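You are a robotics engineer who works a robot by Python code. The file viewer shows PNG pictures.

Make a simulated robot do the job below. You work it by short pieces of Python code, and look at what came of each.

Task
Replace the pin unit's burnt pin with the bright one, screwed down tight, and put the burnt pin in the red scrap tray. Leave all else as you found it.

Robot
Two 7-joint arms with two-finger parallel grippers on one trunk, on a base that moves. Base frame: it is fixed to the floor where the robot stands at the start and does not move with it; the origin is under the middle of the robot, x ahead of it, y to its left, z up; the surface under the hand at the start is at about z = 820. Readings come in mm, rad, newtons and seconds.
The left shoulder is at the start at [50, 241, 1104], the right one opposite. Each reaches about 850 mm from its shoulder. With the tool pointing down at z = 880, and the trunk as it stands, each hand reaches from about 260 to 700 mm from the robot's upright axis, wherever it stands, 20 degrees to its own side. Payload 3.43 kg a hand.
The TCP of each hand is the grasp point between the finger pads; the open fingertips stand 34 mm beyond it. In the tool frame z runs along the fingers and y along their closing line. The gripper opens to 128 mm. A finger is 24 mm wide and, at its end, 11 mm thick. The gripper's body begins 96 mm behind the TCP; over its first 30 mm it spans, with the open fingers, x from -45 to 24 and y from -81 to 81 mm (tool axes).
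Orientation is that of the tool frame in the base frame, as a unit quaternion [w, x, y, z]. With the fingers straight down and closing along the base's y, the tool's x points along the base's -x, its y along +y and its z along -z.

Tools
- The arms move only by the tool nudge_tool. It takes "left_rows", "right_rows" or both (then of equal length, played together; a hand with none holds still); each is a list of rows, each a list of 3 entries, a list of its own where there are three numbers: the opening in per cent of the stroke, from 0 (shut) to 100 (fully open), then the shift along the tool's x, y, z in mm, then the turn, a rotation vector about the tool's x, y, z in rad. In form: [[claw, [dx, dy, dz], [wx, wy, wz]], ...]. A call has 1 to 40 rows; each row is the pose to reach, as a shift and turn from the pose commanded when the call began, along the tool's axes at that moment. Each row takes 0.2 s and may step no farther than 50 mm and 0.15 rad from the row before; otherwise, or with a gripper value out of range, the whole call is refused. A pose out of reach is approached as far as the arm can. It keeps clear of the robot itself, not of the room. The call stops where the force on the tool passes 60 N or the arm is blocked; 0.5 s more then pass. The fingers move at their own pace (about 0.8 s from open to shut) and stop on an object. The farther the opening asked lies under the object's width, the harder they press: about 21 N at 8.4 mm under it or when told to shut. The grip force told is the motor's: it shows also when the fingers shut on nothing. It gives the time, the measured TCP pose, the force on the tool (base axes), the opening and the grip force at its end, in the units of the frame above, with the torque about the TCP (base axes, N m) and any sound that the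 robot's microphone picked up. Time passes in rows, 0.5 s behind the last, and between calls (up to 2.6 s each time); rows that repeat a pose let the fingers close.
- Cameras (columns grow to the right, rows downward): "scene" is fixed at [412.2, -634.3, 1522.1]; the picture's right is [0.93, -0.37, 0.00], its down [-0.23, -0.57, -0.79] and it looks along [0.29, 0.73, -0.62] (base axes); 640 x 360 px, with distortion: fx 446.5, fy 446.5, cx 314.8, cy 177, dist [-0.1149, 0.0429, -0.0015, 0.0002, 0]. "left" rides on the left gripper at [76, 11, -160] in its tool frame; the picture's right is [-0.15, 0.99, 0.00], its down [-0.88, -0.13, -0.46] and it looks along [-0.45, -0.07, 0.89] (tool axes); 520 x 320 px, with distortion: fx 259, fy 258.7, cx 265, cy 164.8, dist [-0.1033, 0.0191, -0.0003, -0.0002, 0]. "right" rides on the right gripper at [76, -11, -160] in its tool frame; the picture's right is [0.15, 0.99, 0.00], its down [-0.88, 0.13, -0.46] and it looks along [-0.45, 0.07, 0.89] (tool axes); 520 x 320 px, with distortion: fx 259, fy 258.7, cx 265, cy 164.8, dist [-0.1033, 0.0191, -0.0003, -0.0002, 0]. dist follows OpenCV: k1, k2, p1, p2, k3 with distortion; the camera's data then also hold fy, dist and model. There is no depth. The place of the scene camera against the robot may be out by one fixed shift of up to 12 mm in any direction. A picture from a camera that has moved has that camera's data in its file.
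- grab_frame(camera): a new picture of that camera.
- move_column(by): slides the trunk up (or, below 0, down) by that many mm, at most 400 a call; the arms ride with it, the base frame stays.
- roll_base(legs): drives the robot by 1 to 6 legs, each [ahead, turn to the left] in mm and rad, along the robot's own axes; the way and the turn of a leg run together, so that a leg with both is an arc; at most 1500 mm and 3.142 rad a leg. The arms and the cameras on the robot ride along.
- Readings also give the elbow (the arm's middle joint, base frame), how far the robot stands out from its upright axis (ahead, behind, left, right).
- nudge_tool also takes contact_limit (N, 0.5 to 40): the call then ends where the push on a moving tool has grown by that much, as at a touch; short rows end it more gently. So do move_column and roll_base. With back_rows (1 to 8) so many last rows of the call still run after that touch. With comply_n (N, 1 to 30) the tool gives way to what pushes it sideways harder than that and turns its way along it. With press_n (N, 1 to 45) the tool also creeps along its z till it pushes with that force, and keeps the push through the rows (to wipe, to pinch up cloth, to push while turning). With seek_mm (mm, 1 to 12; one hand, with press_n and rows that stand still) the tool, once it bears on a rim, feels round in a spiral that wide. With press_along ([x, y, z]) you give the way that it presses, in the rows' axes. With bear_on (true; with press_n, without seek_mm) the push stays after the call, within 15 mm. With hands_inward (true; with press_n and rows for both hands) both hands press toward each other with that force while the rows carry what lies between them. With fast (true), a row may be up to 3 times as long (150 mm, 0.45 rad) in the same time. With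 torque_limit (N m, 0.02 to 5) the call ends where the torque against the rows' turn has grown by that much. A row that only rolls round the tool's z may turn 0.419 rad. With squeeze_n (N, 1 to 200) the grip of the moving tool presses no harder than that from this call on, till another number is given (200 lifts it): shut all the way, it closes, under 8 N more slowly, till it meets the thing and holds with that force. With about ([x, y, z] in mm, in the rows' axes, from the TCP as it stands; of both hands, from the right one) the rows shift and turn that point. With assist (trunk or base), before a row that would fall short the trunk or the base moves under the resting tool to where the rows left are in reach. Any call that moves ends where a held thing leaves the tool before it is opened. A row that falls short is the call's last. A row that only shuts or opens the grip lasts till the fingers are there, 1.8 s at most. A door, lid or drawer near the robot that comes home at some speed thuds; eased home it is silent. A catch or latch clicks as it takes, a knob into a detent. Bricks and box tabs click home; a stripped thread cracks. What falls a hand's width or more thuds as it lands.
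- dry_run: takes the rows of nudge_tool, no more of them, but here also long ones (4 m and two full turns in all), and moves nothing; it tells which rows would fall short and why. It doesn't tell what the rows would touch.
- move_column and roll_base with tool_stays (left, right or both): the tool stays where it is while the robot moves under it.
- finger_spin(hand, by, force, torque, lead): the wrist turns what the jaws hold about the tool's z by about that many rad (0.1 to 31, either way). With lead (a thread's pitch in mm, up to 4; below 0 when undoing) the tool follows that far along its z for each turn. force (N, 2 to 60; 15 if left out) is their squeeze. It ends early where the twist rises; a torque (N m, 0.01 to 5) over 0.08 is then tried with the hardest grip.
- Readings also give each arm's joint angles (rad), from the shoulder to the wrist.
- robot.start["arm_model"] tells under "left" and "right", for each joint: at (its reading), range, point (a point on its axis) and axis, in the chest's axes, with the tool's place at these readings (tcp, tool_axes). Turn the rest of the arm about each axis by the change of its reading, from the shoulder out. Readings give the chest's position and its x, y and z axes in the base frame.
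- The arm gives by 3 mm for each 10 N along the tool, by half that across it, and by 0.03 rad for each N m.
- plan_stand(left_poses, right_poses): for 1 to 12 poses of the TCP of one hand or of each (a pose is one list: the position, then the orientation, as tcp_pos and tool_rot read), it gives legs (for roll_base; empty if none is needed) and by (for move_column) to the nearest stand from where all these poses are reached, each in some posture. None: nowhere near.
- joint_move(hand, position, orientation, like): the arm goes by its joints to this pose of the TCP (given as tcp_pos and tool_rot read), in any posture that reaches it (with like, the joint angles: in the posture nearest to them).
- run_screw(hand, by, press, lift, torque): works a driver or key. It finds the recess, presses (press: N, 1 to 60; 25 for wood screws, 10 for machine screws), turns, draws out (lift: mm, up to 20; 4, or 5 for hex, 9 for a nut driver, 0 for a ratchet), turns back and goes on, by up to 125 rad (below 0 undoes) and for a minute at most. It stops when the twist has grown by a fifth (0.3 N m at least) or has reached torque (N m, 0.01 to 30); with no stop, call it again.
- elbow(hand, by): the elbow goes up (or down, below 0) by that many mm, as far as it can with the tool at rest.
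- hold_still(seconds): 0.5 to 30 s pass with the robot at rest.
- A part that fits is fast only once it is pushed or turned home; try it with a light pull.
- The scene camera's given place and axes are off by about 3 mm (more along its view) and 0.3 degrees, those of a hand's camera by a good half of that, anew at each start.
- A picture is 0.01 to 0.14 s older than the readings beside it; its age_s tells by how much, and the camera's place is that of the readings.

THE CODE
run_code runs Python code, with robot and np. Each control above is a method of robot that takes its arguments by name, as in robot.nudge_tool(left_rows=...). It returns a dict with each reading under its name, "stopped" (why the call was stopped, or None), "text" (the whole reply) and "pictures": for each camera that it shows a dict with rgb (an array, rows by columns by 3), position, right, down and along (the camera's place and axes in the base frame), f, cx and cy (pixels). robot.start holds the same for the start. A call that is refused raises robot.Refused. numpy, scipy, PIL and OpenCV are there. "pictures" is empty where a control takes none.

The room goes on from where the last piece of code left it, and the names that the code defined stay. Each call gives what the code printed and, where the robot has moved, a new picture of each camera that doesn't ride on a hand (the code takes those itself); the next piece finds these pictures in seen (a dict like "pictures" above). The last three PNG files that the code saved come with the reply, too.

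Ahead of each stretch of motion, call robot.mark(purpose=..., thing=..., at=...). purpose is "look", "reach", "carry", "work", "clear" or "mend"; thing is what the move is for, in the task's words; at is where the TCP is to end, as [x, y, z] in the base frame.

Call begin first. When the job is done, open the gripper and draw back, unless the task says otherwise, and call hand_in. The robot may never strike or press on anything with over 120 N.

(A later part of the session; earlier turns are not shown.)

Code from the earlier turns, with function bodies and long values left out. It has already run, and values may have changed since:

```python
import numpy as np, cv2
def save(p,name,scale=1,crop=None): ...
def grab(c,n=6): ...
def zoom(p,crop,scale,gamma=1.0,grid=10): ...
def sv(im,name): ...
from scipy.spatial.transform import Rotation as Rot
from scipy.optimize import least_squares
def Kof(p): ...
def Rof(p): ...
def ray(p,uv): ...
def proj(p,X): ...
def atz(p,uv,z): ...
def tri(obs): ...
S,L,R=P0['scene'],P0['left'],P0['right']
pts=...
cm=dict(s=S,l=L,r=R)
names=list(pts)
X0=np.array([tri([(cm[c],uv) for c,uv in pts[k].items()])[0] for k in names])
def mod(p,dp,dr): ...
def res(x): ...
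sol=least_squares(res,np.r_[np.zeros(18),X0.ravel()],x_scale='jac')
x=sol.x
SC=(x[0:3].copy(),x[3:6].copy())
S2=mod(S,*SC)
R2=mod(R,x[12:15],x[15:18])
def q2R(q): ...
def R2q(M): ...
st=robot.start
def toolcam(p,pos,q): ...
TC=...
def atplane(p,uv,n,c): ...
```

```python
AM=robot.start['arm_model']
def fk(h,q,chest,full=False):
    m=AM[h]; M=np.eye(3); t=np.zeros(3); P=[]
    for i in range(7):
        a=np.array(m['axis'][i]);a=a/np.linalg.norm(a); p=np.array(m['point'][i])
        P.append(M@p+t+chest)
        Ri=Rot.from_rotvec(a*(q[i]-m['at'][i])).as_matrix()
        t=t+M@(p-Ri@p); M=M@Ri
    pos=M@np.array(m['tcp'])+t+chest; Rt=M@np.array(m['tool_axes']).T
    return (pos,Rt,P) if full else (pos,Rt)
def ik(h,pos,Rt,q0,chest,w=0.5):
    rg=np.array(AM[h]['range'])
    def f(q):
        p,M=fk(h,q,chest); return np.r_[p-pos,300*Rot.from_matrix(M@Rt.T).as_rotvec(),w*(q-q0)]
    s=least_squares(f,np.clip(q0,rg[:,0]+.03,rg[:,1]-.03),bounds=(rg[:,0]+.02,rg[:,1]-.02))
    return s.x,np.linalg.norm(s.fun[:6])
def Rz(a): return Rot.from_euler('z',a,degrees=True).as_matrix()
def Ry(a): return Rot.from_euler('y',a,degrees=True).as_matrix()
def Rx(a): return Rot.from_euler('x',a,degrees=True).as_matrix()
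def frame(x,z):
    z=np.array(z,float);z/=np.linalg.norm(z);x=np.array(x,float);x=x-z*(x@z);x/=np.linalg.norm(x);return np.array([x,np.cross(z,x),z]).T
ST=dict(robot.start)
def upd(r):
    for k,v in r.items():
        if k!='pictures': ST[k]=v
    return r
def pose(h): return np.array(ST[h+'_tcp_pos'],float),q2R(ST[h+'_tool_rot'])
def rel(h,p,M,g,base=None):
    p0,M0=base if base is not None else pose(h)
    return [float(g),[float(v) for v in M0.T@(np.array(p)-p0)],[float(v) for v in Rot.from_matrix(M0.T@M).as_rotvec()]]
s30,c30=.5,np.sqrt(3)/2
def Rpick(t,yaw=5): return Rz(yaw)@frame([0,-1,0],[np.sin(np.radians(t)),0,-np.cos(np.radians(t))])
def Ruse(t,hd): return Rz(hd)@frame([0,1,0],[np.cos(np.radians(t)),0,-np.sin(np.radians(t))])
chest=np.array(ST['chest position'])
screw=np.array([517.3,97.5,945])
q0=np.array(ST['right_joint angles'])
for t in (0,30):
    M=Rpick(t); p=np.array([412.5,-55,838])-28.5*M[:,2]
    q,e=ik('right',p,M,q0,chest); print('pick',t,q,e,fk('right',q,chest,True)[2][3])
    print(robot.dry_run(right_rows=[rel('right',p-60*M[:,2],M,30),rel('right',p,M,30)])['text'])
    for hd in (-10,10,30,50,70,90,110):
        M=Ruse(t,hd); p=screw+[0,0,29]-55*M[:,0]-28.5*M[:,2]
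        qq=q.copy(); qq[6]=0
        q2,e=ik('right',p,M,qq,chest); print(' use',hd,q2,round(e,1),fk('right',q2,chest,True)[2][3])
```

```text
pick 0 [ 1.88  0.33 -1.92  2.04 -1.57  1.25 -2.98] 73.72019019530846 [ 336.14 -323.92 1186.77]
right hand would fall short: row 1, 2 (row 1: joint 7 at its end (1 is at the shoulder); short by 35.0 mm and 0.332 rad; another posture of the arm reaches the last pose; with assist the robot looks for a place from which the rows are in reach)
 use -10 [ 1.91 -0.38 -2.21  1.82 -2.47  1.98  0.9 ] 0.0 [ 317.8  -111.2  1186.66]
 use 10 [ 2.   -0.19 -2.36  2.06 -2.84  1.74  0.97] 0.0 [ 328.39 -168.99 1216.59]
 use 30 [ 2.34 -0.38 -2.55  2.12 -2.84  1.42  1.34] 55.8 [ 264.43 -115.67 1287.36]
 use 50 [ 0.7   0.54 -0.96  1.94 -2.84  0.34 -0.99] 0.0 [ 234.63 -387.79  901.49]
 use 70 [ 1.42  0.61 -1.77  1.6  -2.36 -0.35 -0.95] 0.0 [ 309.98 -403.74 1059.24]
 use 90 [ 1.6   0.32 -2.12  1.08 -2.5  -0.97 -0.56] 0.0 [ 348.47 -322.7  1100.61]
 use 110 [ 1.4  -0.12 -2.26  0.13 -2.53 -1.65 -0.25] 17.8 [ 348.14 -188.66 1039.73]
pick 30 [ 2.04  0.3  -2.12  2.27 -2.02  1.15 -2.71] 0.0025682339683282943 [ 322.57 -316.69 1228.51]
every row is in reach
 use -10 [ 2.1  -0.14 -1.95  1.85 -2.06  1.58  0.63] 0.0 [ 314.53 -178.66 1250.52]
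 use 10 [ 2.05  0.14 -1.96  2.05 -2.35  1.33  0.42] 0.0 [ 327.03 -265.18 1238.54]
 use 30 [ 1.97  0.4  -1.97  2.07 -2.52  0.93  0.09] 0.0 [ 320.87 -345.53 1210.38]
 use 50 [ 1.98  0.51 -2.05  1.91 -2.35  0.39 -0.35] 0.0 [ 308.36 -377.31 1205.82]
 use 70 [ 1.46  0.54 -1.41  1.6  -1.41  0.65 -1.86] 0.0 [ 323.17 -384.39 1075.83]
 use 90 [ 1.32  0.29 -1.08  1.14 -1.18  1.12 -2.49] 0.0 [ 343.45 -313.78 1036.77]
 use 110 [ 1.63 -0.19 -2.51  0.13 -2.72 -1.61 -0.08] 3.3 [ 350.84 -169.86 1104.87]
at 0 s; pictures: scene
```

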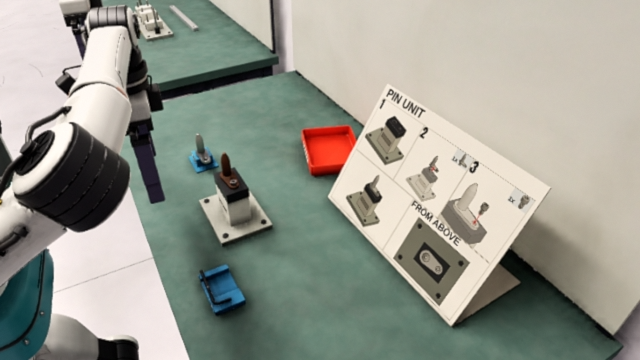

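```python
from scipy.spatial.transform import Slerp
from scipy.interpolate import PchipInterpolator
def path(h,wps,step=35,rstep=0.12,n=None,blend=0.25,start=None):
    """wps: list of (pos,R,grip%). returns dense smooth list of poses"""
    p0,M0=start if start is not None else pose(h)
    g0=GR[h]
    W=[(p0,M0,g0)]+[(np.array(p,float),M,g) for p,M,g in wps]
    d=[0]
    for a,b in zip(W[:-1],W[1:]):
        d.append(d[-1]+max(np.linalg.norm(b[0]-a[0])/step,Rot.from_matrix(a[1].T@b[1]).magnitude()/rstep,0.05))
    d=np.array(d); T=d[-1]
    pi=PchipInterpolator(d,np.array([w[0] for w in W])); sl=Slerp(d,Rot.from_matrix([w[1] for w in W]))
    if n is None: n=int(np.ceil(T+min(2.5,T)))
    n=max(n,2)
    t=np.linspace(0,1,2001); a=min(0.5,2.5/n); v=np.minimum(1,np.minimum(t,1-t)/a); s=np.cumsum(v); s=s/s[-1]*T
    ss=np.interp(np.arange(1,n+1)/n,t,s); ss[-1]=T
    return [(pi(x),sl(min(x,T)).as_matrix(),float(np.interp(x,d,[w[2] for w in W]))) for x in ss]
GR={'left':100,'right':100}
def rows(h,ps): return [rel(h,p,M,g) for p,M,g in ps]
def brief(r,hs=('right',)):
    print('t',r.get('time_s'),'stopped:',r['stopped'])
    for h in hs:
        print(h,r[h+'_tcp_pos'],r[h+'_tool_rot'],'F',r[h+'_wrist_force'],'T',r[h+'_wrist_torque'],'w',r[h+'_grip_width'],'gf',r[h+'_gripper_force'],'q',r[h+'_joint angles'])
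    extra=[l for l in r['text'].split('\n') if not any(l.startswith(k) for k in ('time_s','left_','right_','trunk travel','robot x','stands out','chest axes'))]
    print(' | '.join(extra))
def nudge(**k):
    r=upd(robot.nudge_tool(**k))
    hs=[h for h in ('left','right') if h+'_rows' in k]
    for h in hs: GR[h]=k[h+'_rows'][-1][0]
    brief(r,hs); return r
def go(h,wps,dry=False,step=35,rstep=0.12,n=None,**k):
    rw=rows(h,path(h,wps,step,rstep,n))
    if dry: print(len(rw),robot.dry_run(**{h+'_rows':rw})['text']); return
    return nudge(**{h+'_rows':rw},**k)
def Lst(v): return [round(float(a),1) for a in v]
M=Rpick(30,4.5); kc=np.array([412.6,-54,838])
p=kc-(28.5+55)*M[:,2]
go('right',[(p,M,40)],dry=True)
robot.mark(purpose='reach',thing='hex key',at=Lst(p))
go('right',[(p,M,40)])
K1=grab('right',10)
save(K1,'a.png',2)
```

```text
17 every row is in reach
t 4.2 stopped: None
right [372.0, -56.1, 910.8] [-0.19, 0.709, -0.656, 0.177] F [0.8, 0.1, -0.1] T [-0.02, 0.01, -0.03] w 55.3 gf 0.0 q [1.95, 0.389, -1.845, 2.358, -1.915, 1.405, -2.768]
right joints allow a turn about the tool's z of: [6.109, -0.349] | chest position: [-0.2, -0.9, 1105.5]
at 4 s; pictures: scene, a.png
```

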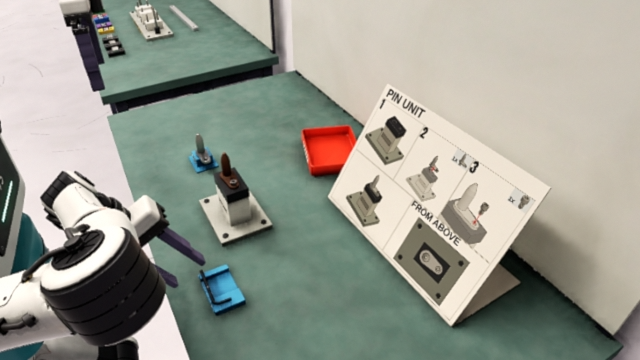

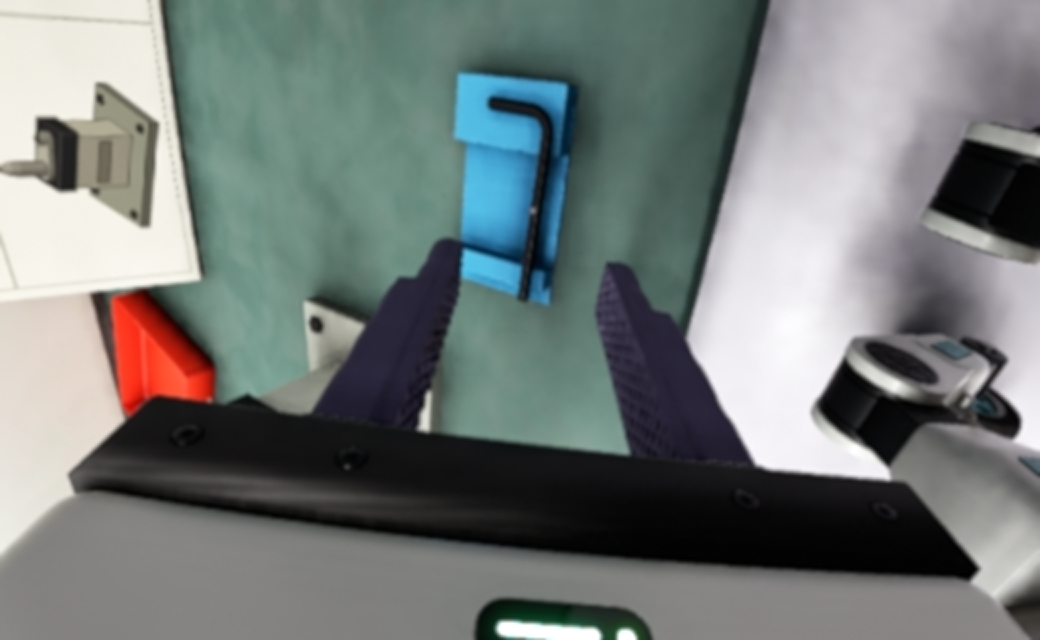

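```python
K1=grab('right',24)
sv(zoom(K1,(220,28,300,160),8,0.55),'a.png')
sv(zoom(K1,(235,40,290,95),18,0.45),'b.png')
S1=grab('scene',10); L1=grab('left',10)
sv(zoom(S1,(150,215,260,325),9,0.7),'c.png')
r=robot.grab_frame(camera='right'); print(r['text'])
print(proj(K1,[[409.6,-21.7,838],[416.3,-96,838],[448.8,-109.5,838]]))
```

```text
taken
[[261.61 151.66]
 [272.31  77.18]
 [245.79  53.22]]
at 4 s; pictures: a.png, b.png, c.png
```

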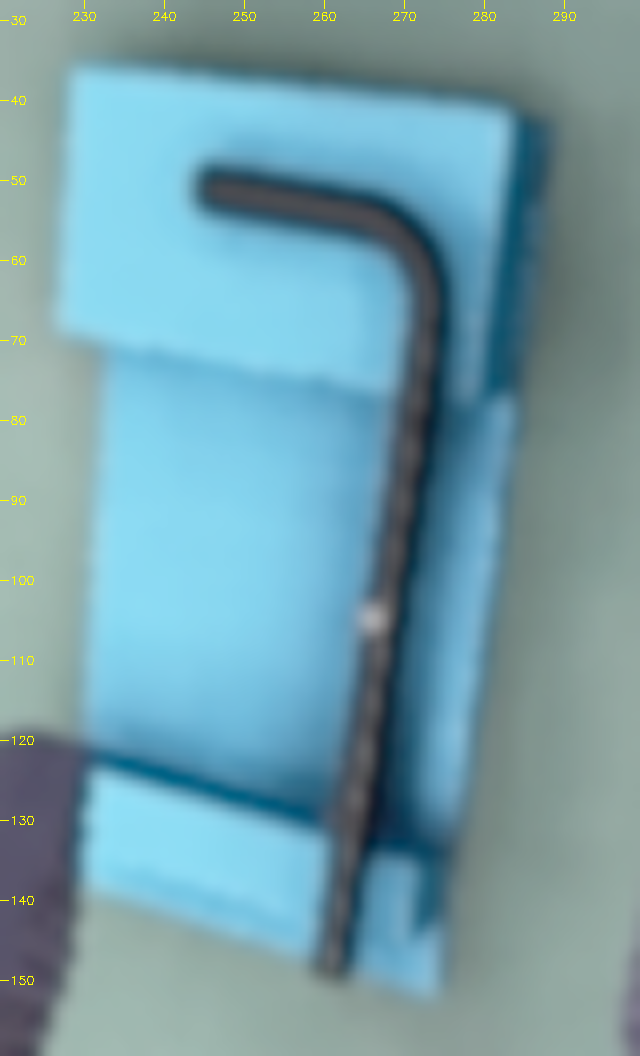

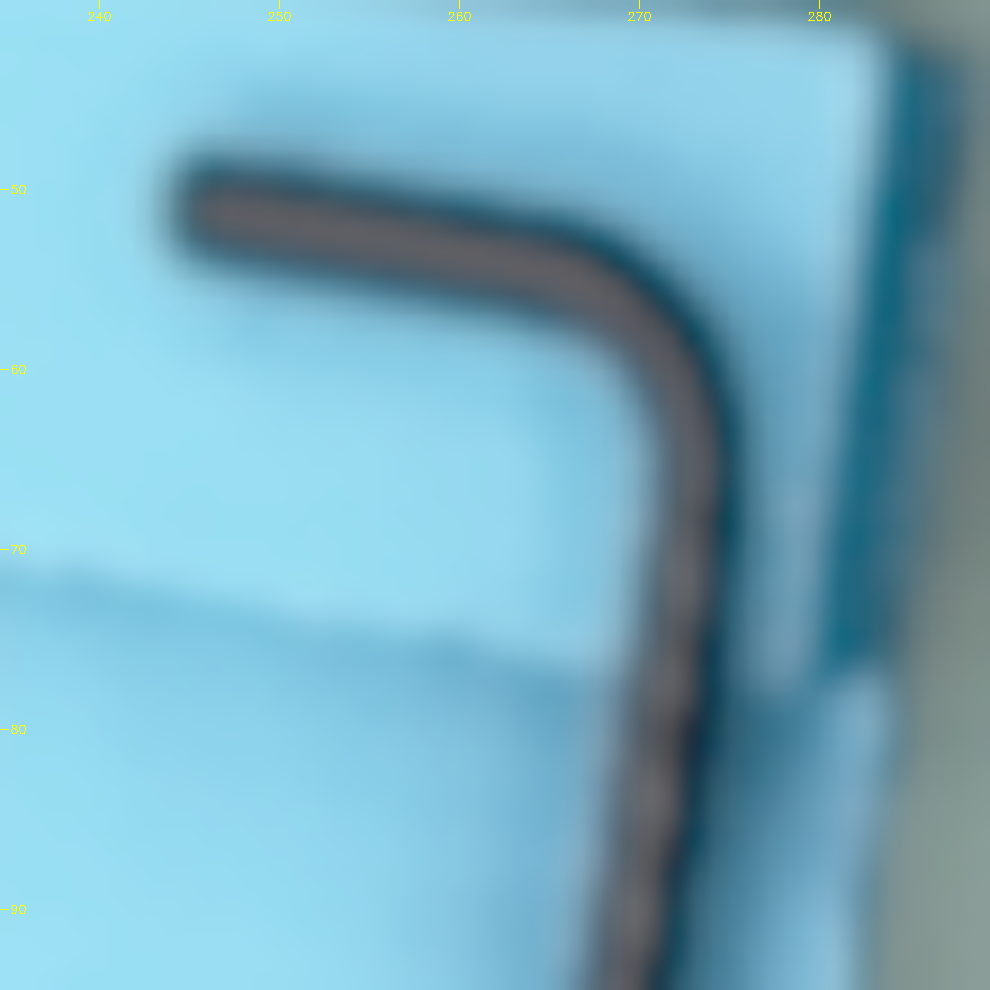

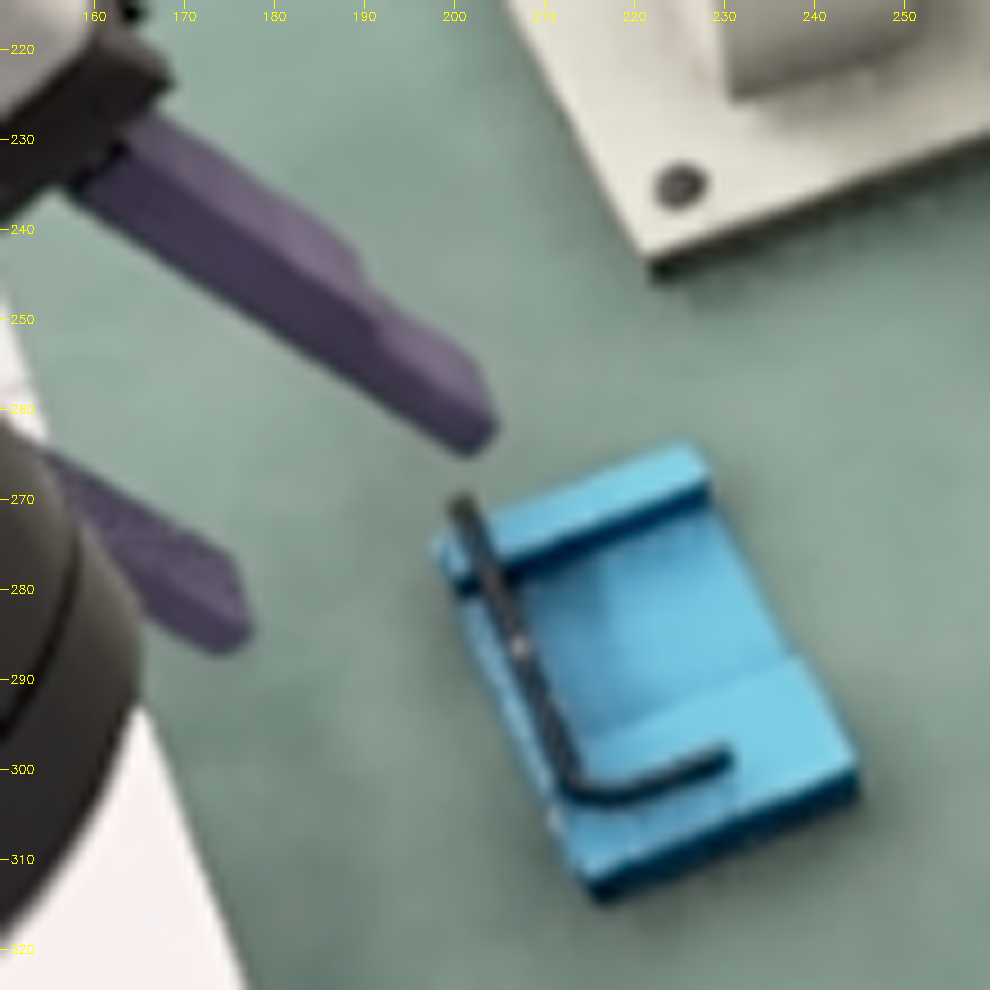

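```python
c=toolcam(K1,ST['right_tcp_pos'],ST['right_tool_rot']); print(c['position'],Rof(c)*100)
print(TC['right']['position'],Rof(TC['right'])*100)
for g in (ST['right_grip_width'],):
    print(proj(c,[[12,-g/2,34],[-12,-g/2,34],[12,g/2,34],[-12,g/2,34],[12,g/2+11,34],[12,-g/2-11,34]]))
sv(zoom(K1,(190,105,350,205),6,0.45),'a.png')
from scipy.ndimage import map_coordinates
def prof(p,a,b,n=41,ch=2):
    t=np.linspace(0,1,n)[:,None]; uv=np.array(a)*(1-t)+np.array(b)*t
    return uv,map_coordinates(p['rgb'][:,:,ch].astype(float),[uv[:,1],uv[:,0]],order=3)
def darkc(p,a,b):
    uv,v=prof(p,a,b); n=len(v); bg=np.linspace(v[:3].mean(),v[-3:].mean(),n); lo=v.min()
    w=np.clip((bg-v)/(bg-lo),0,1); w[w<0.1]=0
    return (uv*w[:,None]).sum(0)/w.sum(), w.sum()*np.linalg.norm(uv[1]-uv[0])
KL=[darkc(K1,(u-6,v),(u+6,v)) for u,v in [(272.7,68),(272.3,73),(270.5,88),(269,97),(267,112),(265.5,120),(262.5,138),(261.7,143)]]
KS=[darkc(K1,(u,v-6),(u,v+6)) for u,v in [(249,51.5),(254,52.3),(259,53.2),(263,54)]]
for k in KL+KS: print(k,atz(K1,k[0],838))
RL=[darkc(R,(u,v-5),(u,v+5)) for u,v in [(172,107.4),(183,108),(198,108.8),(205,109.2),(215,109.6)]]
for k in RL: print('R',k,atz(R,k[0],838))
LL=[darkc(L,(u,v-4),(u,v+4)) for u,v in [(87,166),(95,164),(101,162.6),(110,160.5)]]
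for k in LL: print('L',k,atz(L,k[0],838))
print(tri([(K1,(266.2,104.6)),(R,(189.8,108.8))]),tri([(K1,(266.2,104.6)),(R,(189.8,108.8)),(S2,(207.3,286.2))]))
print('end',tri([(K1,(260.7,149.7)),(R,(219.7,109.7)),(S2,(200.7,270.7))]))
print('send',tri([(K1,(244.5,51)),(L,(86.5,180)),(S2,(230.8,298.7))]))
print('rail corner',tri([(K1,(228,35.5)),(L,(88,189)),(S2,(245,299.5))]))
print('rail corner',tri([(K1,(284,40.5)),(R,(155,103.3)),(S2,(215,312))]))
```

```text
[  76.78  -11.4  -159.1 ] [[ 14.56 -88.05 -45.12]
 [ 98.93  12.82   6.9 ]
 [ -0.29 -45.64  88.98]]
[  74.82   -9.63 -160.02] [[ 14.44 -88.05 -45.14]
 [ 98.95  12.95   6.4 ]
 [  0.21 -45.59  89.  ]]
[[231.37 122.06]
 [228.74 150.05]
 [301.27 131.8 ]
 [295.3  158.84]
 [314.78 133.75]
 [217.24 120.16]]
(array([273.56,  68.  ]), np.float64(5.882558727337036)) [ 417.1  -104.07  838.  ]
(array([273.05,  73.  ]), np.float64(6.143917789411573)) [416.5  -99.75 838.  ]
(array([271.18,  88.  ]), np.float64(6.200318108822351)) [414.99 -86.34 838.  ]
(array([269.73,  97.  ]), np.float64(6.313589533710111)) [414.39 -77.93 838.  ]
(array([267.5, 112. ]), np.float64(6.4447301475358385)) [413.15 -63.47 838.  ]
(array([266.52, 120.  ]), np.float64(5.929489695312666)) [412.25 -55.57 838.  ]
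(array([263.04, 138.  ]), np.float64(5.469272243700726)) [411.52 -36.47 838.  ]
(array([262.32, 143.  ]), np.float64(5.495856436924203)) [411.04 -31.05 838.  ]
(array([249.  ,  51.54]), np.float64(6.895226865024598)) [ 445.66 -111.75  838.  ]
(array([254.  ,  52.39]), np.float64(6.943765061162059)) [ 440.18 -112.25  838.  ]
(array([259.  ,  53.28]), np.float64(6.982410469967115)) [ 434.81 -112.72  838.  ]
(array([263.  ,  54.02]), np.float64(7.0270177280969905)) [ 430.58 -113.07  838.  ]
R (array([172.  , 107.67]), np.float64(2.7291525907534133)) [416.36 -96.91 838.  ]
R (array([183.  , 108.36]), np.float64(3.531213050576518)) [415.17 -79.51 838.  ]
R (array([198.  , 109.09]), np.float64(4.021999702440647)) [413.16 -55.95 838.  ]
R (array([205.  , 109.68]), np.float64(4.450769008110397)) [412.61 -44.99 838.  ]
R (array([215. , 109.8]), np.float64(3.645825445447855)) [410.64 -29.44 838.  ]
L (array([ 87.  , 166.28]), np.float64(3.0511288513206227)) [415.8  -92.13 838.  ]
L (array([ 95.  , 164.47]), np.float64(3.145776678458078)) [414.4  -71.02 838.  ]
L (array([101.  , 163.03]), np.float64(3.25719866314282)) [413.15 -55.35 838.  ]
L (array([110.  , 160.07]), np.float64(3.0998901300347406)) [409.49 -31.47 838.  ]
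(array([415.65, -69.4 , 837.15]), [array([0.9, 0.5]), array([-0.3,  0.6])]) (array([414.11, -69.05, 841.27]), [array([0., 2.]), array([-0.7,  0.3]), array([0.2, 0.5])])
end (array([410.  , -22.73, 838.23]), [array([0.7, 1. ]), array([-0.4,  0.3]), array([0.2, 0.1])])
send (array([ 449.36, -110.58,  838.49]), [array([0.7, 0.9]), array([-0.2,  0.4]), array([0.1, 0.2])])
rail corner (array([ 473.48, -120.15,  836.11]), [array([-0. ,  0.4]), array([-0. ,  0.2]), array([-0.1,  0.2])])
rail corner (array([ 414.78, -126.64,  834.21]), [array([-0.3,  2.2]), array([-0.8,  0.4]), array([-0.1,  0.6])])
at 4 s; pictures: a.png
```

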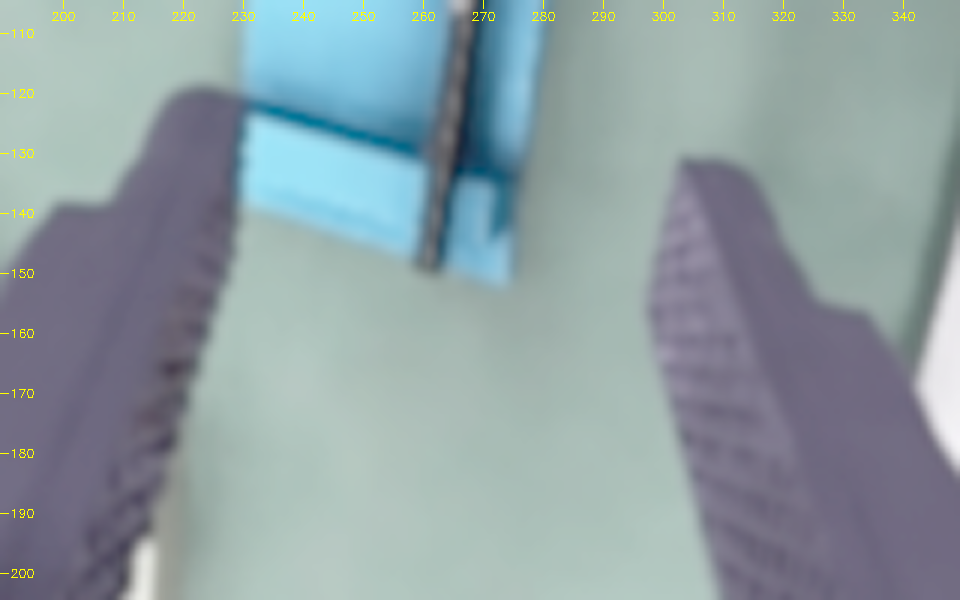

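```python
print(r.keys())
def mount(h):
    s=1 if h=='right' else -1
    al=np.array([-0.4514,0.0667*s,0.8898]); al/=np.linalg.norm(al)
    ri=np.array([0.1462*s,0.9892,0]); ri-=al*(ri@al); ri/=np.linalg.norm(ri)
    return np.array([76,-11.2*s,-160.]),np.array([ri,np.cross(al,ri),al]).T
def tcp_from_cam(h,p):
    mp,mR=mount(h); M=Rof(p)@mR.T; return np.array(p['position'])-M@mp,M
def camtool(h,p):
    mp,mR=mount(h); c=dict(p); c['position']=mp; c['right'],c['down'],c['along']=mR.T; return c
for h,p in (('right',R),('left',L),('right',K1),('left',L1)):
    pp,M=tcp_from_cam(h,p); print(h,pp,np.round(R2q(M),4).tolist())
print('target',kc-83.5*Rpick(30,4.5)[:,2],np.round(R2q(Rpick(30,4.5)),4).tolist())
c=camtool('right',K1)
for uv in [(230.2,121.5),(303.2,131)]: print(atplane(c,uv,[0,0,1],34),atplane(c,uv,[1,0,0],12))
for uv in [(185,114),(184.7,141),(346.5,137),(339,161)]: print(atplane(c,uv,[0,0,1],34))
for uv in [(235,71),(265,76.3),(279,77.5),(235,124),(258,130.5),(271,134)]: print(uv,atz(K1,uv,836))
for uv in [(284,80),(278,125),(232.5,75),(230.5,115)]: print(uv,atz(K1,uv,824))
```

```text
dict_keys(['stopped', 'text', 'taken', 'pictures'])
right [ 370.38   43.19 1072.39] [-0.0001, -0.0001, 1.0, -0.0001]
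left [ 300.64  321.42 1160.91] [0.0001, -0.0, 1.0, 0.0007]
right [372.32 -56.91 909.92] [-0.1889, 0.7089, -0.6564, 0.1761]
left [ 300.64  321.43 1160.9 ] [0.0001, -0.0001, 1.0, 0.0007]
target [370.98 -57.28 910.31] [-0.1901, 0.7093, -0.6557, 0.1757]
[ 11.14 -29.    34.  ] [ 12.   -28.77  31.43]
[11.79 28.87 34.  ] [12.   28.74 33.38]
[ 12.3  -64.41  34.  ]
[-10.45 -64.34  34.  ]
[12.15 64.69 34.  ]
[-9.74 64.51 34.  ]
(235, 71) [458.88 -90.14 836.  ]
(265, 76.3) [424.9  -94.29 836.  ]
(279, 77.5) [410.65 -97.22 836.  ]
(235, 124) [448.21 -37.38 836.  ]
(258, 130.5) [419.87 -40.93 836.  ]
(271, 134) [404.99 -43.   836.  ]
(284, 80) [410.59 -94.23 824.  ]
(278, 125) [405.17 -49.92 824.  ]
(232.5, 75) [469.47 -82.72 824.  ]
(230.5, 115) [463.76 -39.78 824.  ]
at 4 s; pictures: none, as the robot has not moved
```

```python
def pose(h):
    p=robot.grab_frame(camera=h)['pictures'][h]; return tcp_from_cam(h,p)
def rows(h,ps):
    b=pose(h); return [rel(h,p,M,g,b) for p,M,g in ps]
kl=np.array([atz(K1,k[0],838.6) for k in KL]); cf=np.polyfit(kl[:,1],kl[:,0],1); print(cf,np.degrees(np.arctan(-cf[0])))
KEYYAW=4.7
kc=np.array([np.polyval(cf,-60)+0.2,-60,838.6]); print(kc)
M=Rpick(30,KEYYAW); PICK=(kc-27*M[:,2],M)
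robot.mark(purpose='reach',thing='hex key',at=Lst(PICK[0]))
go('right',[(PICK[0]-22*M[:,2],M,11),(PICK[0],M,11)],step=12,contact_limit=6)
K2=grab('right',16); print(tcp_from_cam('right',K2)[0],PICK[0])
sv(zoom(K2,(200,30,330,200),6,0.55),'a.png')
```

```text
[ -0.08 407.92] 4.648231325410987
[413.  -60.  838.6]
t 7.1 stopped: None
right [398.0, -60.9, 862.2] [-0.188, 0.71, -0.656, 0.176] F [0.0, 0.8, 0.4] T [0.01, -0.01, -0.04] w 14.5 gf 0.1 q [1.847, 0.394, -1.962, 2.281, -2.084, 1.337, -2.794]
right joints allow a turn about the tool's z of: [6.283, -0.873] | chest position: [-0.2, -0.9, 1105.5]
[398.47 -59.95 863.05] [399.55 -61.11 861.98]
at 7 s; pictures: scene, a.png
```

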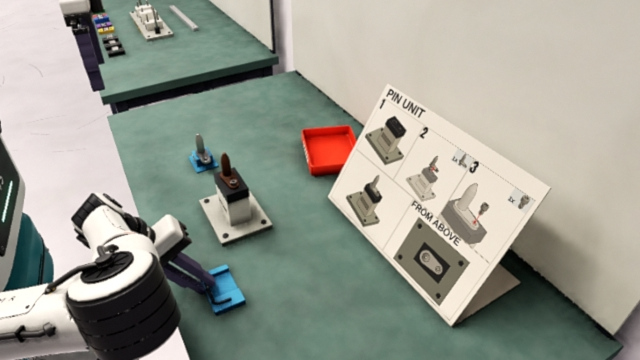

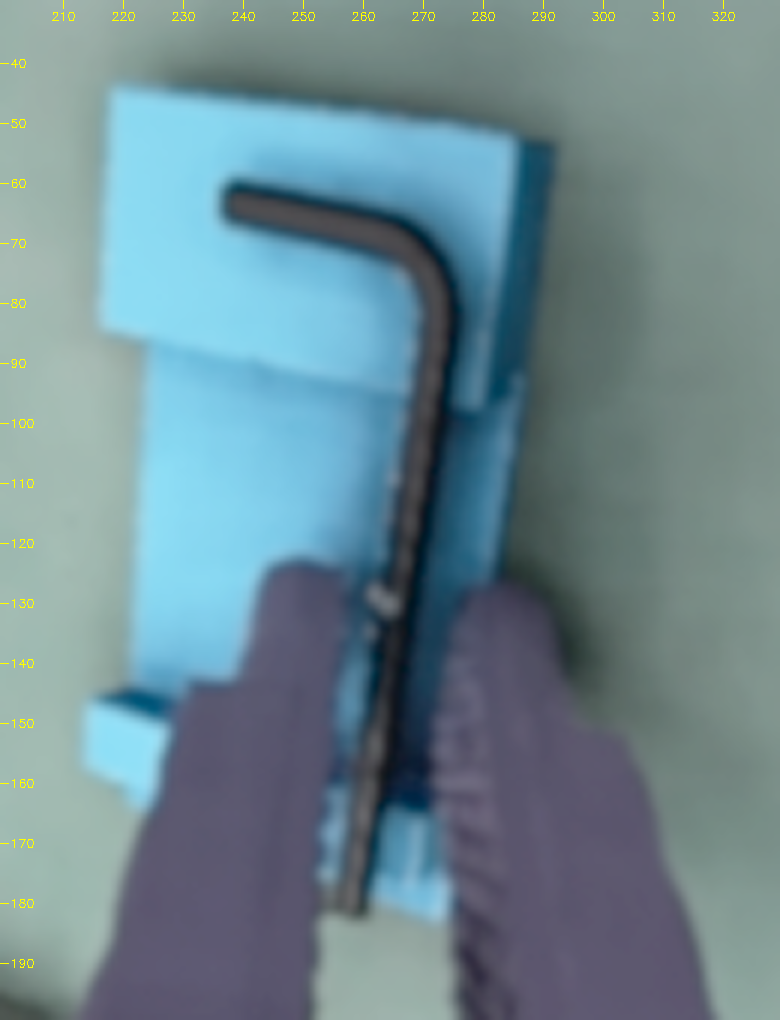

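```python
def totool(h,p,X):
    pp,M=tcp_from_cam(h,p); return (np.array(X)-pp)@M
obs=dict(end=[(K2,(258,181.8)),(K1,(260.7,149.7)),(R,(219.7,109.7))],
 send=[(K2,(237,63)),(K1,(244.5,51)),(L,(86.5,180))],
 c1=[(K2,(217.7,43.5)),(K1,(228,35.5)),(L,(88,189))],
 c2=[(K2,(286,52)),(K1,(284,40.5)),(R,(155,103.3))],
 c3=[(K2,(216,84)),(K1,(226.5,69))])
for k,v in obs.items():
    X,e=tri(v); print(k,X,e,totool('right',K2,X))
for uv in [(272.5,85),(270.7,96),(263,150),(259.5,172),(245,64.5),(260,67.8)]:
    X=atz(K2,uv,838.6);print(uv,X,totool('right',K2,X))
for a,b in [((245,58),(244,71)),((255,60),(254,73)),((265,90),(279,91)),((253,172),(266,173))]: print(darkc(K2,a,b))
```

```text
end [410.45 -22.55 837.77] [array([ 0.3, -0.4]), array([0.5, 0.8]), array([-0.3,  0.5])] [-36.47  -0.32  29.17]
send [ 449.8  -110.56  838.42] [array([ 1. , -0.4]), array([0.4, 0.8]), array([-0.1,  0.5])] [ 54.33 -28.48  45.16]
c1 [ 473.26 -120.02  836.09] [array([ 0.1, -0.6]), array([0.2, 0.6]), array([-0. ,  0.1])] [ 65.58 -46.91  58.54]
c2 [ 415.94 -127.17  831.21] [array([ 1. , -0.9]), array([0.2, 1.5]), array([-0.4,  0.6])] [68.22  5.51 33.95]
c3 [461.3  -91.67 846.66] [array([-0.2, -0.2]), array([0.2, 0.1])] [ 36.43 -43.84  44.41]
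(272.5, 85) [ 417.37 -103.03  838.6 ] [44.31 -1.1  29.1 ]
(270.7, 96) [416.79 -95.07 838.6 ] [36.32 -1.15 29.09]
(263, 150) [412.66 -52.16 838.6 ] [-6.77 -0.58 28.52]
(259.5, 172) [411.07 -32.1  838.6 ] [-26.9   -0.61  28.43]
(245, 64.5) [ 443.28 -110.83  838.6 ] [ 54.1  -22.92  41.74]
(260, 67.8) [ 430.24 -111.83  838.6 ] [ 54.07 -11.59  35.21]
(array([244.51,  64.33]), np.float64(8.070000473708552))
(array([254.51,  66.41]), np.float64(8.159804789303745))
(array([272.69,  90.55]), np.float64(7.341873668452345))
(array([260.  , 172.54]), np.float64(5.251978288154132))
at 7 s; pictures: none, as the robot has not moved
```

```python
robot.mark(purpose='reach',thing='hex key',at=Lst(PICK[0]))
nudge(right_rows=[[8,[0,-0.2,1.2],[0,0,0]],[4,[0,-0.4,2.2],[0,0,0]],[0,[0,-0.4,2.2],[0,0,0]],[0,[0,-0.4,2.2],[0,0,0]],[0,[0,-0.4,2.2],[0,0,0]]])
K3=grab('right',16); print(tcp_from_cam('right',K3)[0])
sv(zoom(K3,(200,30,330,200),6,0.55),'a.png')
```

```text
t 8.3 stopped: None
right [400.8, -59.7, 861.9] [-0.194, 0.711, -0.653, 0.174] F [0.7, 0.1, 0.5] T [-0.01, 0.02, 0.01] w 5.3 gf 20.7 q [1.843, 0.405, -1.967, 2.285, -2.1, 1.325, -2.801]
right joints allow a turn about the tool's z of: [6.283, -0.873] | chest position: [-0.2, -0.9, 1105.5]
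[400.58 -60.66 861.66]
at 8 s; pictures: scene, a.png
```

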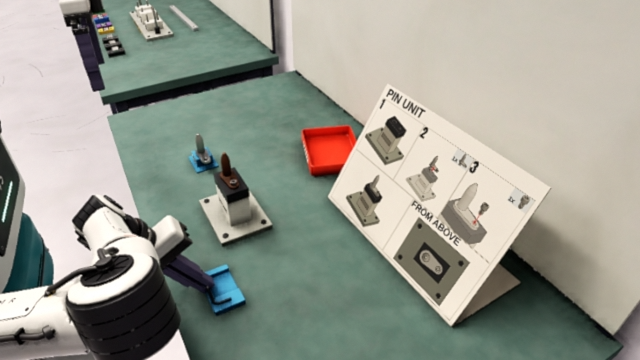

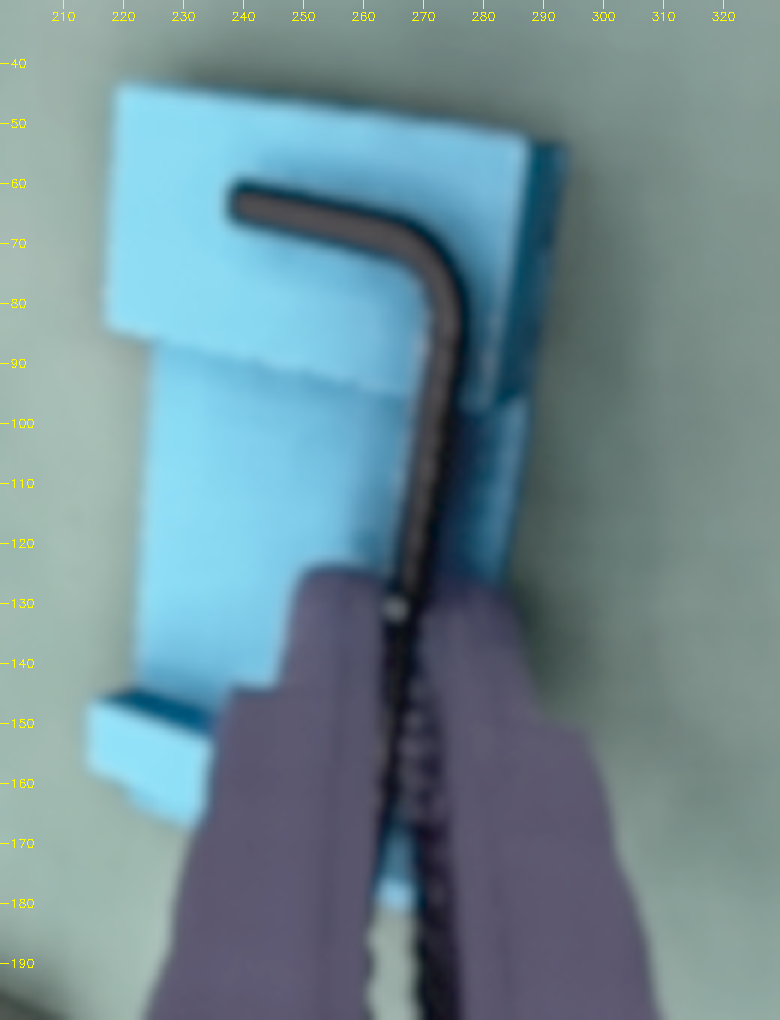

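```python
PICK_ACT=tcp_from_cam('right',K3)
for uv in [(274.3,85),(272.5,96),(269,120),(246,64.5),(261.5,67.8),(238,63)]:
    X=atz(K3,uv,838.6);print(uv,X,totool('right',K3,X))
TIP=np.array([53.3,-27.8,42.5]); AX=np.array([0,-c30,s30])
def usepose(tip,hd):
    M=Ruse(30,hd); return np.array(tip)-M@TIP,M
def rollpath(M0,M1,f,sign):
    # swing tool z the short way, roll about it in the given sense
    z0,z1=M0[:,2],M1[:,2]; ax=np.cross(z0,z1); an=np.arctan2(np.linalg.norm(ax),z0@z1); ax=ax/(np.linalg.norm(ax)+1e-12)
    Ms=Rot.from_rotvec(ax*an).as_matrix()@M0; D=Ms.T@M1; ro=np.arctan2(D[1,0],D[0,0])
    if ro*sign<0: ro+=2*np.pi*sign
    return Rot.from_rotvec(ax*an*f).as_matrix()@M0@Rz(np.degrees(ro*f))
p0,M0=PICK_ACT; p1,M1=usepose(screw+[0,0,12],20)
wps=[(p0+[0,0,22],M0,0),(p0+[15,12,85],rollpath(M0,M1,.25,1),0),(np.array([455,-10,1005]),rollpath(M0,M1,.62,1),0),(p1+[-4,-4,14],rollpath(M0,M1,.95,1),0),(p1,M1,0)]
ps=path('right',wps,step=30,rstep=0.125); print(len(ps))
for p,M,g in ps[::2]+ps[-1:]: print(p,p+M@TIP,p+M@[-36,0,26.5],p+M@[76,-11,-160])
go('right',wps,step=30,rstep=0.125,dry=True)
```

```text
(274.3, 85) [ 417.7 -104.2  838.6] [44.93  0.02 26.49]
(272.5, 96) [417.07 -96.33 838.6 ] [37.04 -0.01 26.54]
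(269, 120) [415.29 -78.37 838.6 ] [18.99  0.24 26.48]
(246, 64.5) [ 443.96 -111.51  838.6 ] [ 54.46 -22.06  39.33]
(261.5, 67.8) [ 430.67 -112.71  838.6 ] [ 54.52 -10.53  32.61]
(238, 63) [ 451.12 -110.74  838.6 ] [ 54.31 -28.28  42.96]
28
[400.58 -60.66 868.24] [ 450.39 -109.79  845.34] [410.8  -23.56 845.5 ] [ 336.23 -143.01 1011.68]
[401.21 -60.17 899.09] [ 446.48 -111.95  872.82] [415.15 -22.62 879.25] [ 327.66 -146.53 1035.58]
[405.45 -56.88 921.48] [ 441.12 -111.82  887.87] [426.73 -20.12 907.56] [ 312.88 -146.97 1043.19]
[411.76 -51.83 937.58] [ 437.65 -106.95  896.21] [439.93 -18.1  929.42] [ 300.29 -139.78 1044.05]
[418.16 -46.37 953.17] [434.75 -98.   903.38] [452.04 -17.36 950.3 ] [ 290.5  -128.64 1045.  ]
[425.4  -39.34 969.18] [433.79 -83.5  910.88] [463.64 -16.24 970.78] [ 284.97 -114.28 1047.66]
[433.77 -30.81 983.99] [435.38 -64.9  918.76] [475.28 -14.94 988.87] [ 282.08  -94.21 1050.83]
[443.1  -21.39 996.13] [439.76 -43.37 925.95] [ 486.6   -13.63 1002.93] [ 282.33  -69.7  1053.72]
[ 453.21  -11.65 1004.15] [447.04 -20.19 931.29] [ 497.32  -12.44 1011.39] [ 286.08  -42.21 1055.43]
[ 465.38   -1.07 1008.59] [457.54   5.72 935.7 ] [ 508.99   -9.24 1014.01] [ 295.99  -18.12 1058.73]
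[ 480.49   11.16 1012.3 ] [472.9   33.36 942.51] [ 522.67   -3.51 1014.4 ] [ 310.87    6.51 1064.29]
[ 495.63   23.29 1014.98] [490.37  59.8  951.27] [ 535.47    3.16 1012.6 ] [ 327.45   30.35 1071.24]
[ 507.77   33.52 1016.27] [506.82  82.4  961.23] [ 544.52    9.28 1008.5 ] [ 342.65   50.9  1078.95]
[ 513.45   39.   1005.09] [516.25  96.   958.57] [547.66  13.13 992.48] [ 351.63   60.82 1074.61]
[ 514.     39.58 1002.33] [517.3  97.5 957. ] [547.88  13.6  989.08] [ 352.64   61.72 1072.8 ]
28 every row is in reach
at 8 s; pictures: scene
```

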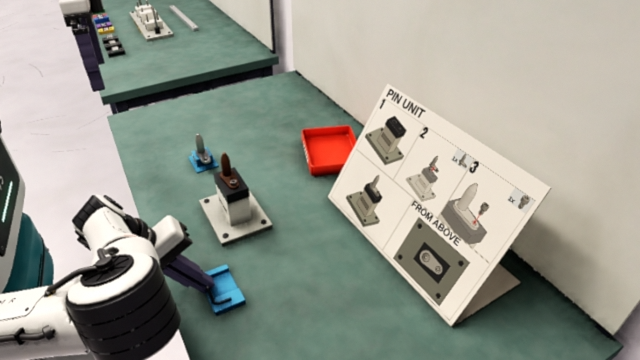

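```python
TIP=np.array([54.4,-28.2,42.9])
p1,M1=usepose(screw+[0,0,12],20)
wps=[(p0+[0,0,22],M0,0),(p0+[15,12,85],rollpath(M0,M1,.25,1),0),(np.array([455,-10,1012]),rollpath(M0,M1,.62,1),0),(p1+[-4,-4,14],rollpath(M0,M1,.95,1),0),(p1,M1,0)]
robot.mark(purpose='carry',thing='hex key',at=Lst(p1))
go('right',wps,step=30,rstep=0.125)
U1=grab('right',30); print(tcp_from_cam('right',U1)[0],p1)
L1=grab('left',16); S1=grab('scene',16)
save(U1,'a.png',2)
u=proj(U1,screw); print(u); u=u.astype(int)
sv(zoom(U1,(u[0]-45,u[1]-40,u[0]+70,u[1]+40),9,0.8),'b.png')
sv(zoom(L1,(145,195,215,245),12,0.8),'c.png')
```

```text
t 13.4 stopped: stopped in row 24 (right hand): the held thing left the tool; the commanded pose is now the measured one
right [488.2, 15.1, 1013.9] [0.355, 0.284, 0.847, 0.277] F [1.1, 0.2, -0.1] T [0.01, -0.02, -0.01] w 0.1 gf 14.7 q [1.646, 0.407, -1.456, 2.143, -2.354, 1.489, -0.75]
right joints allow a turn about the tool's z of: [4.363, -3.491] | chest position: [0.7, -0.2, 1101.6] | heard: thud | stopped in row 24 (right hand): the held thing left the tool; the commanded pose is now the measured one
[ 489.24   14.15 1015.  ] [ 514.24   38.5  1002.87]
[297.15  47.23]
at 14 s; pictures: scene, a.png, b.png, c.png
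```

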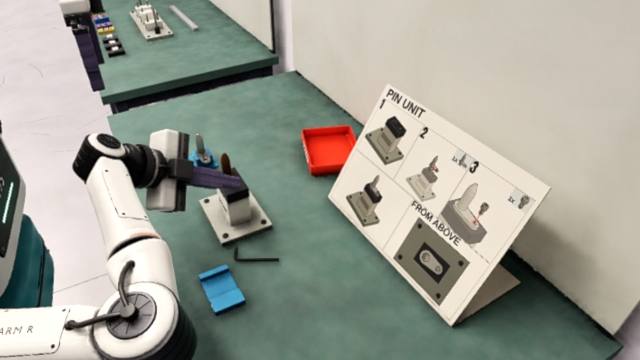

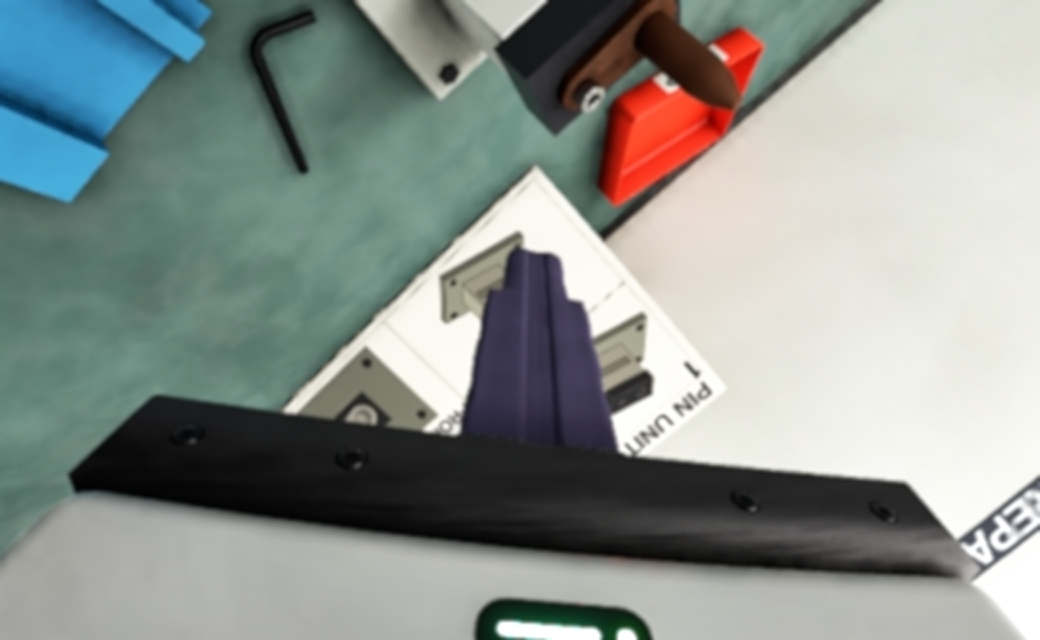

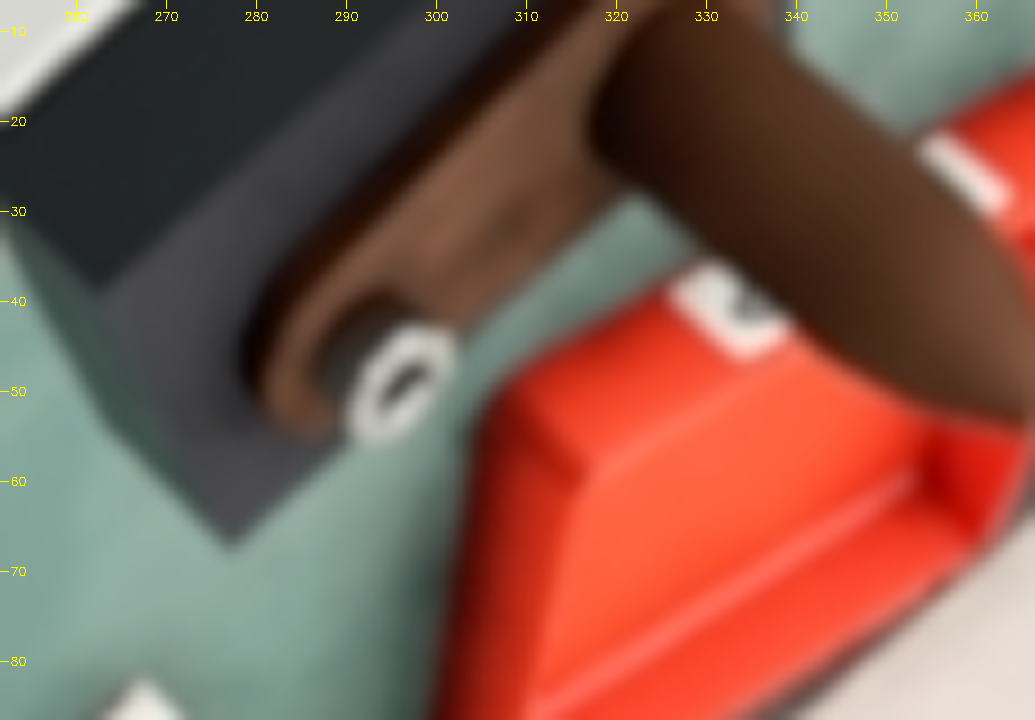

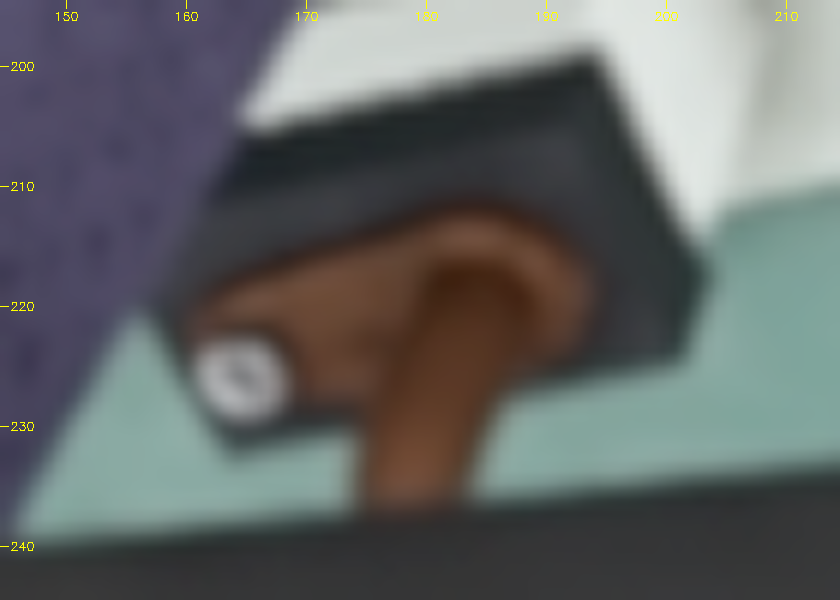

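```python
sv(zoom(S1,(215,230,295,280),12,0.7),'a.png')
sv(zoom(U1,(110,0,175,95),10,0.7),'b.png')
save(L1,'c.png',2)
for uv in [(236,249),(236,259.5),(278,260)]: print(atz(mod(S1,*SC),uv,823))
for uv in [(157,8),(128,20),(152,86)]: print(atz(U1,uv,823))
```

```text
[491.48  23.16 823.  ]
[484.19  -5.51 823.  ]
[564.75 -38.67 823.  ]
[496.68  24.48 823.  ]
[487.14  -4.3  823.  ]
[571.48 -38.74 823.  ]
at 14 s; pictures: a.png, b.png, c.png
```

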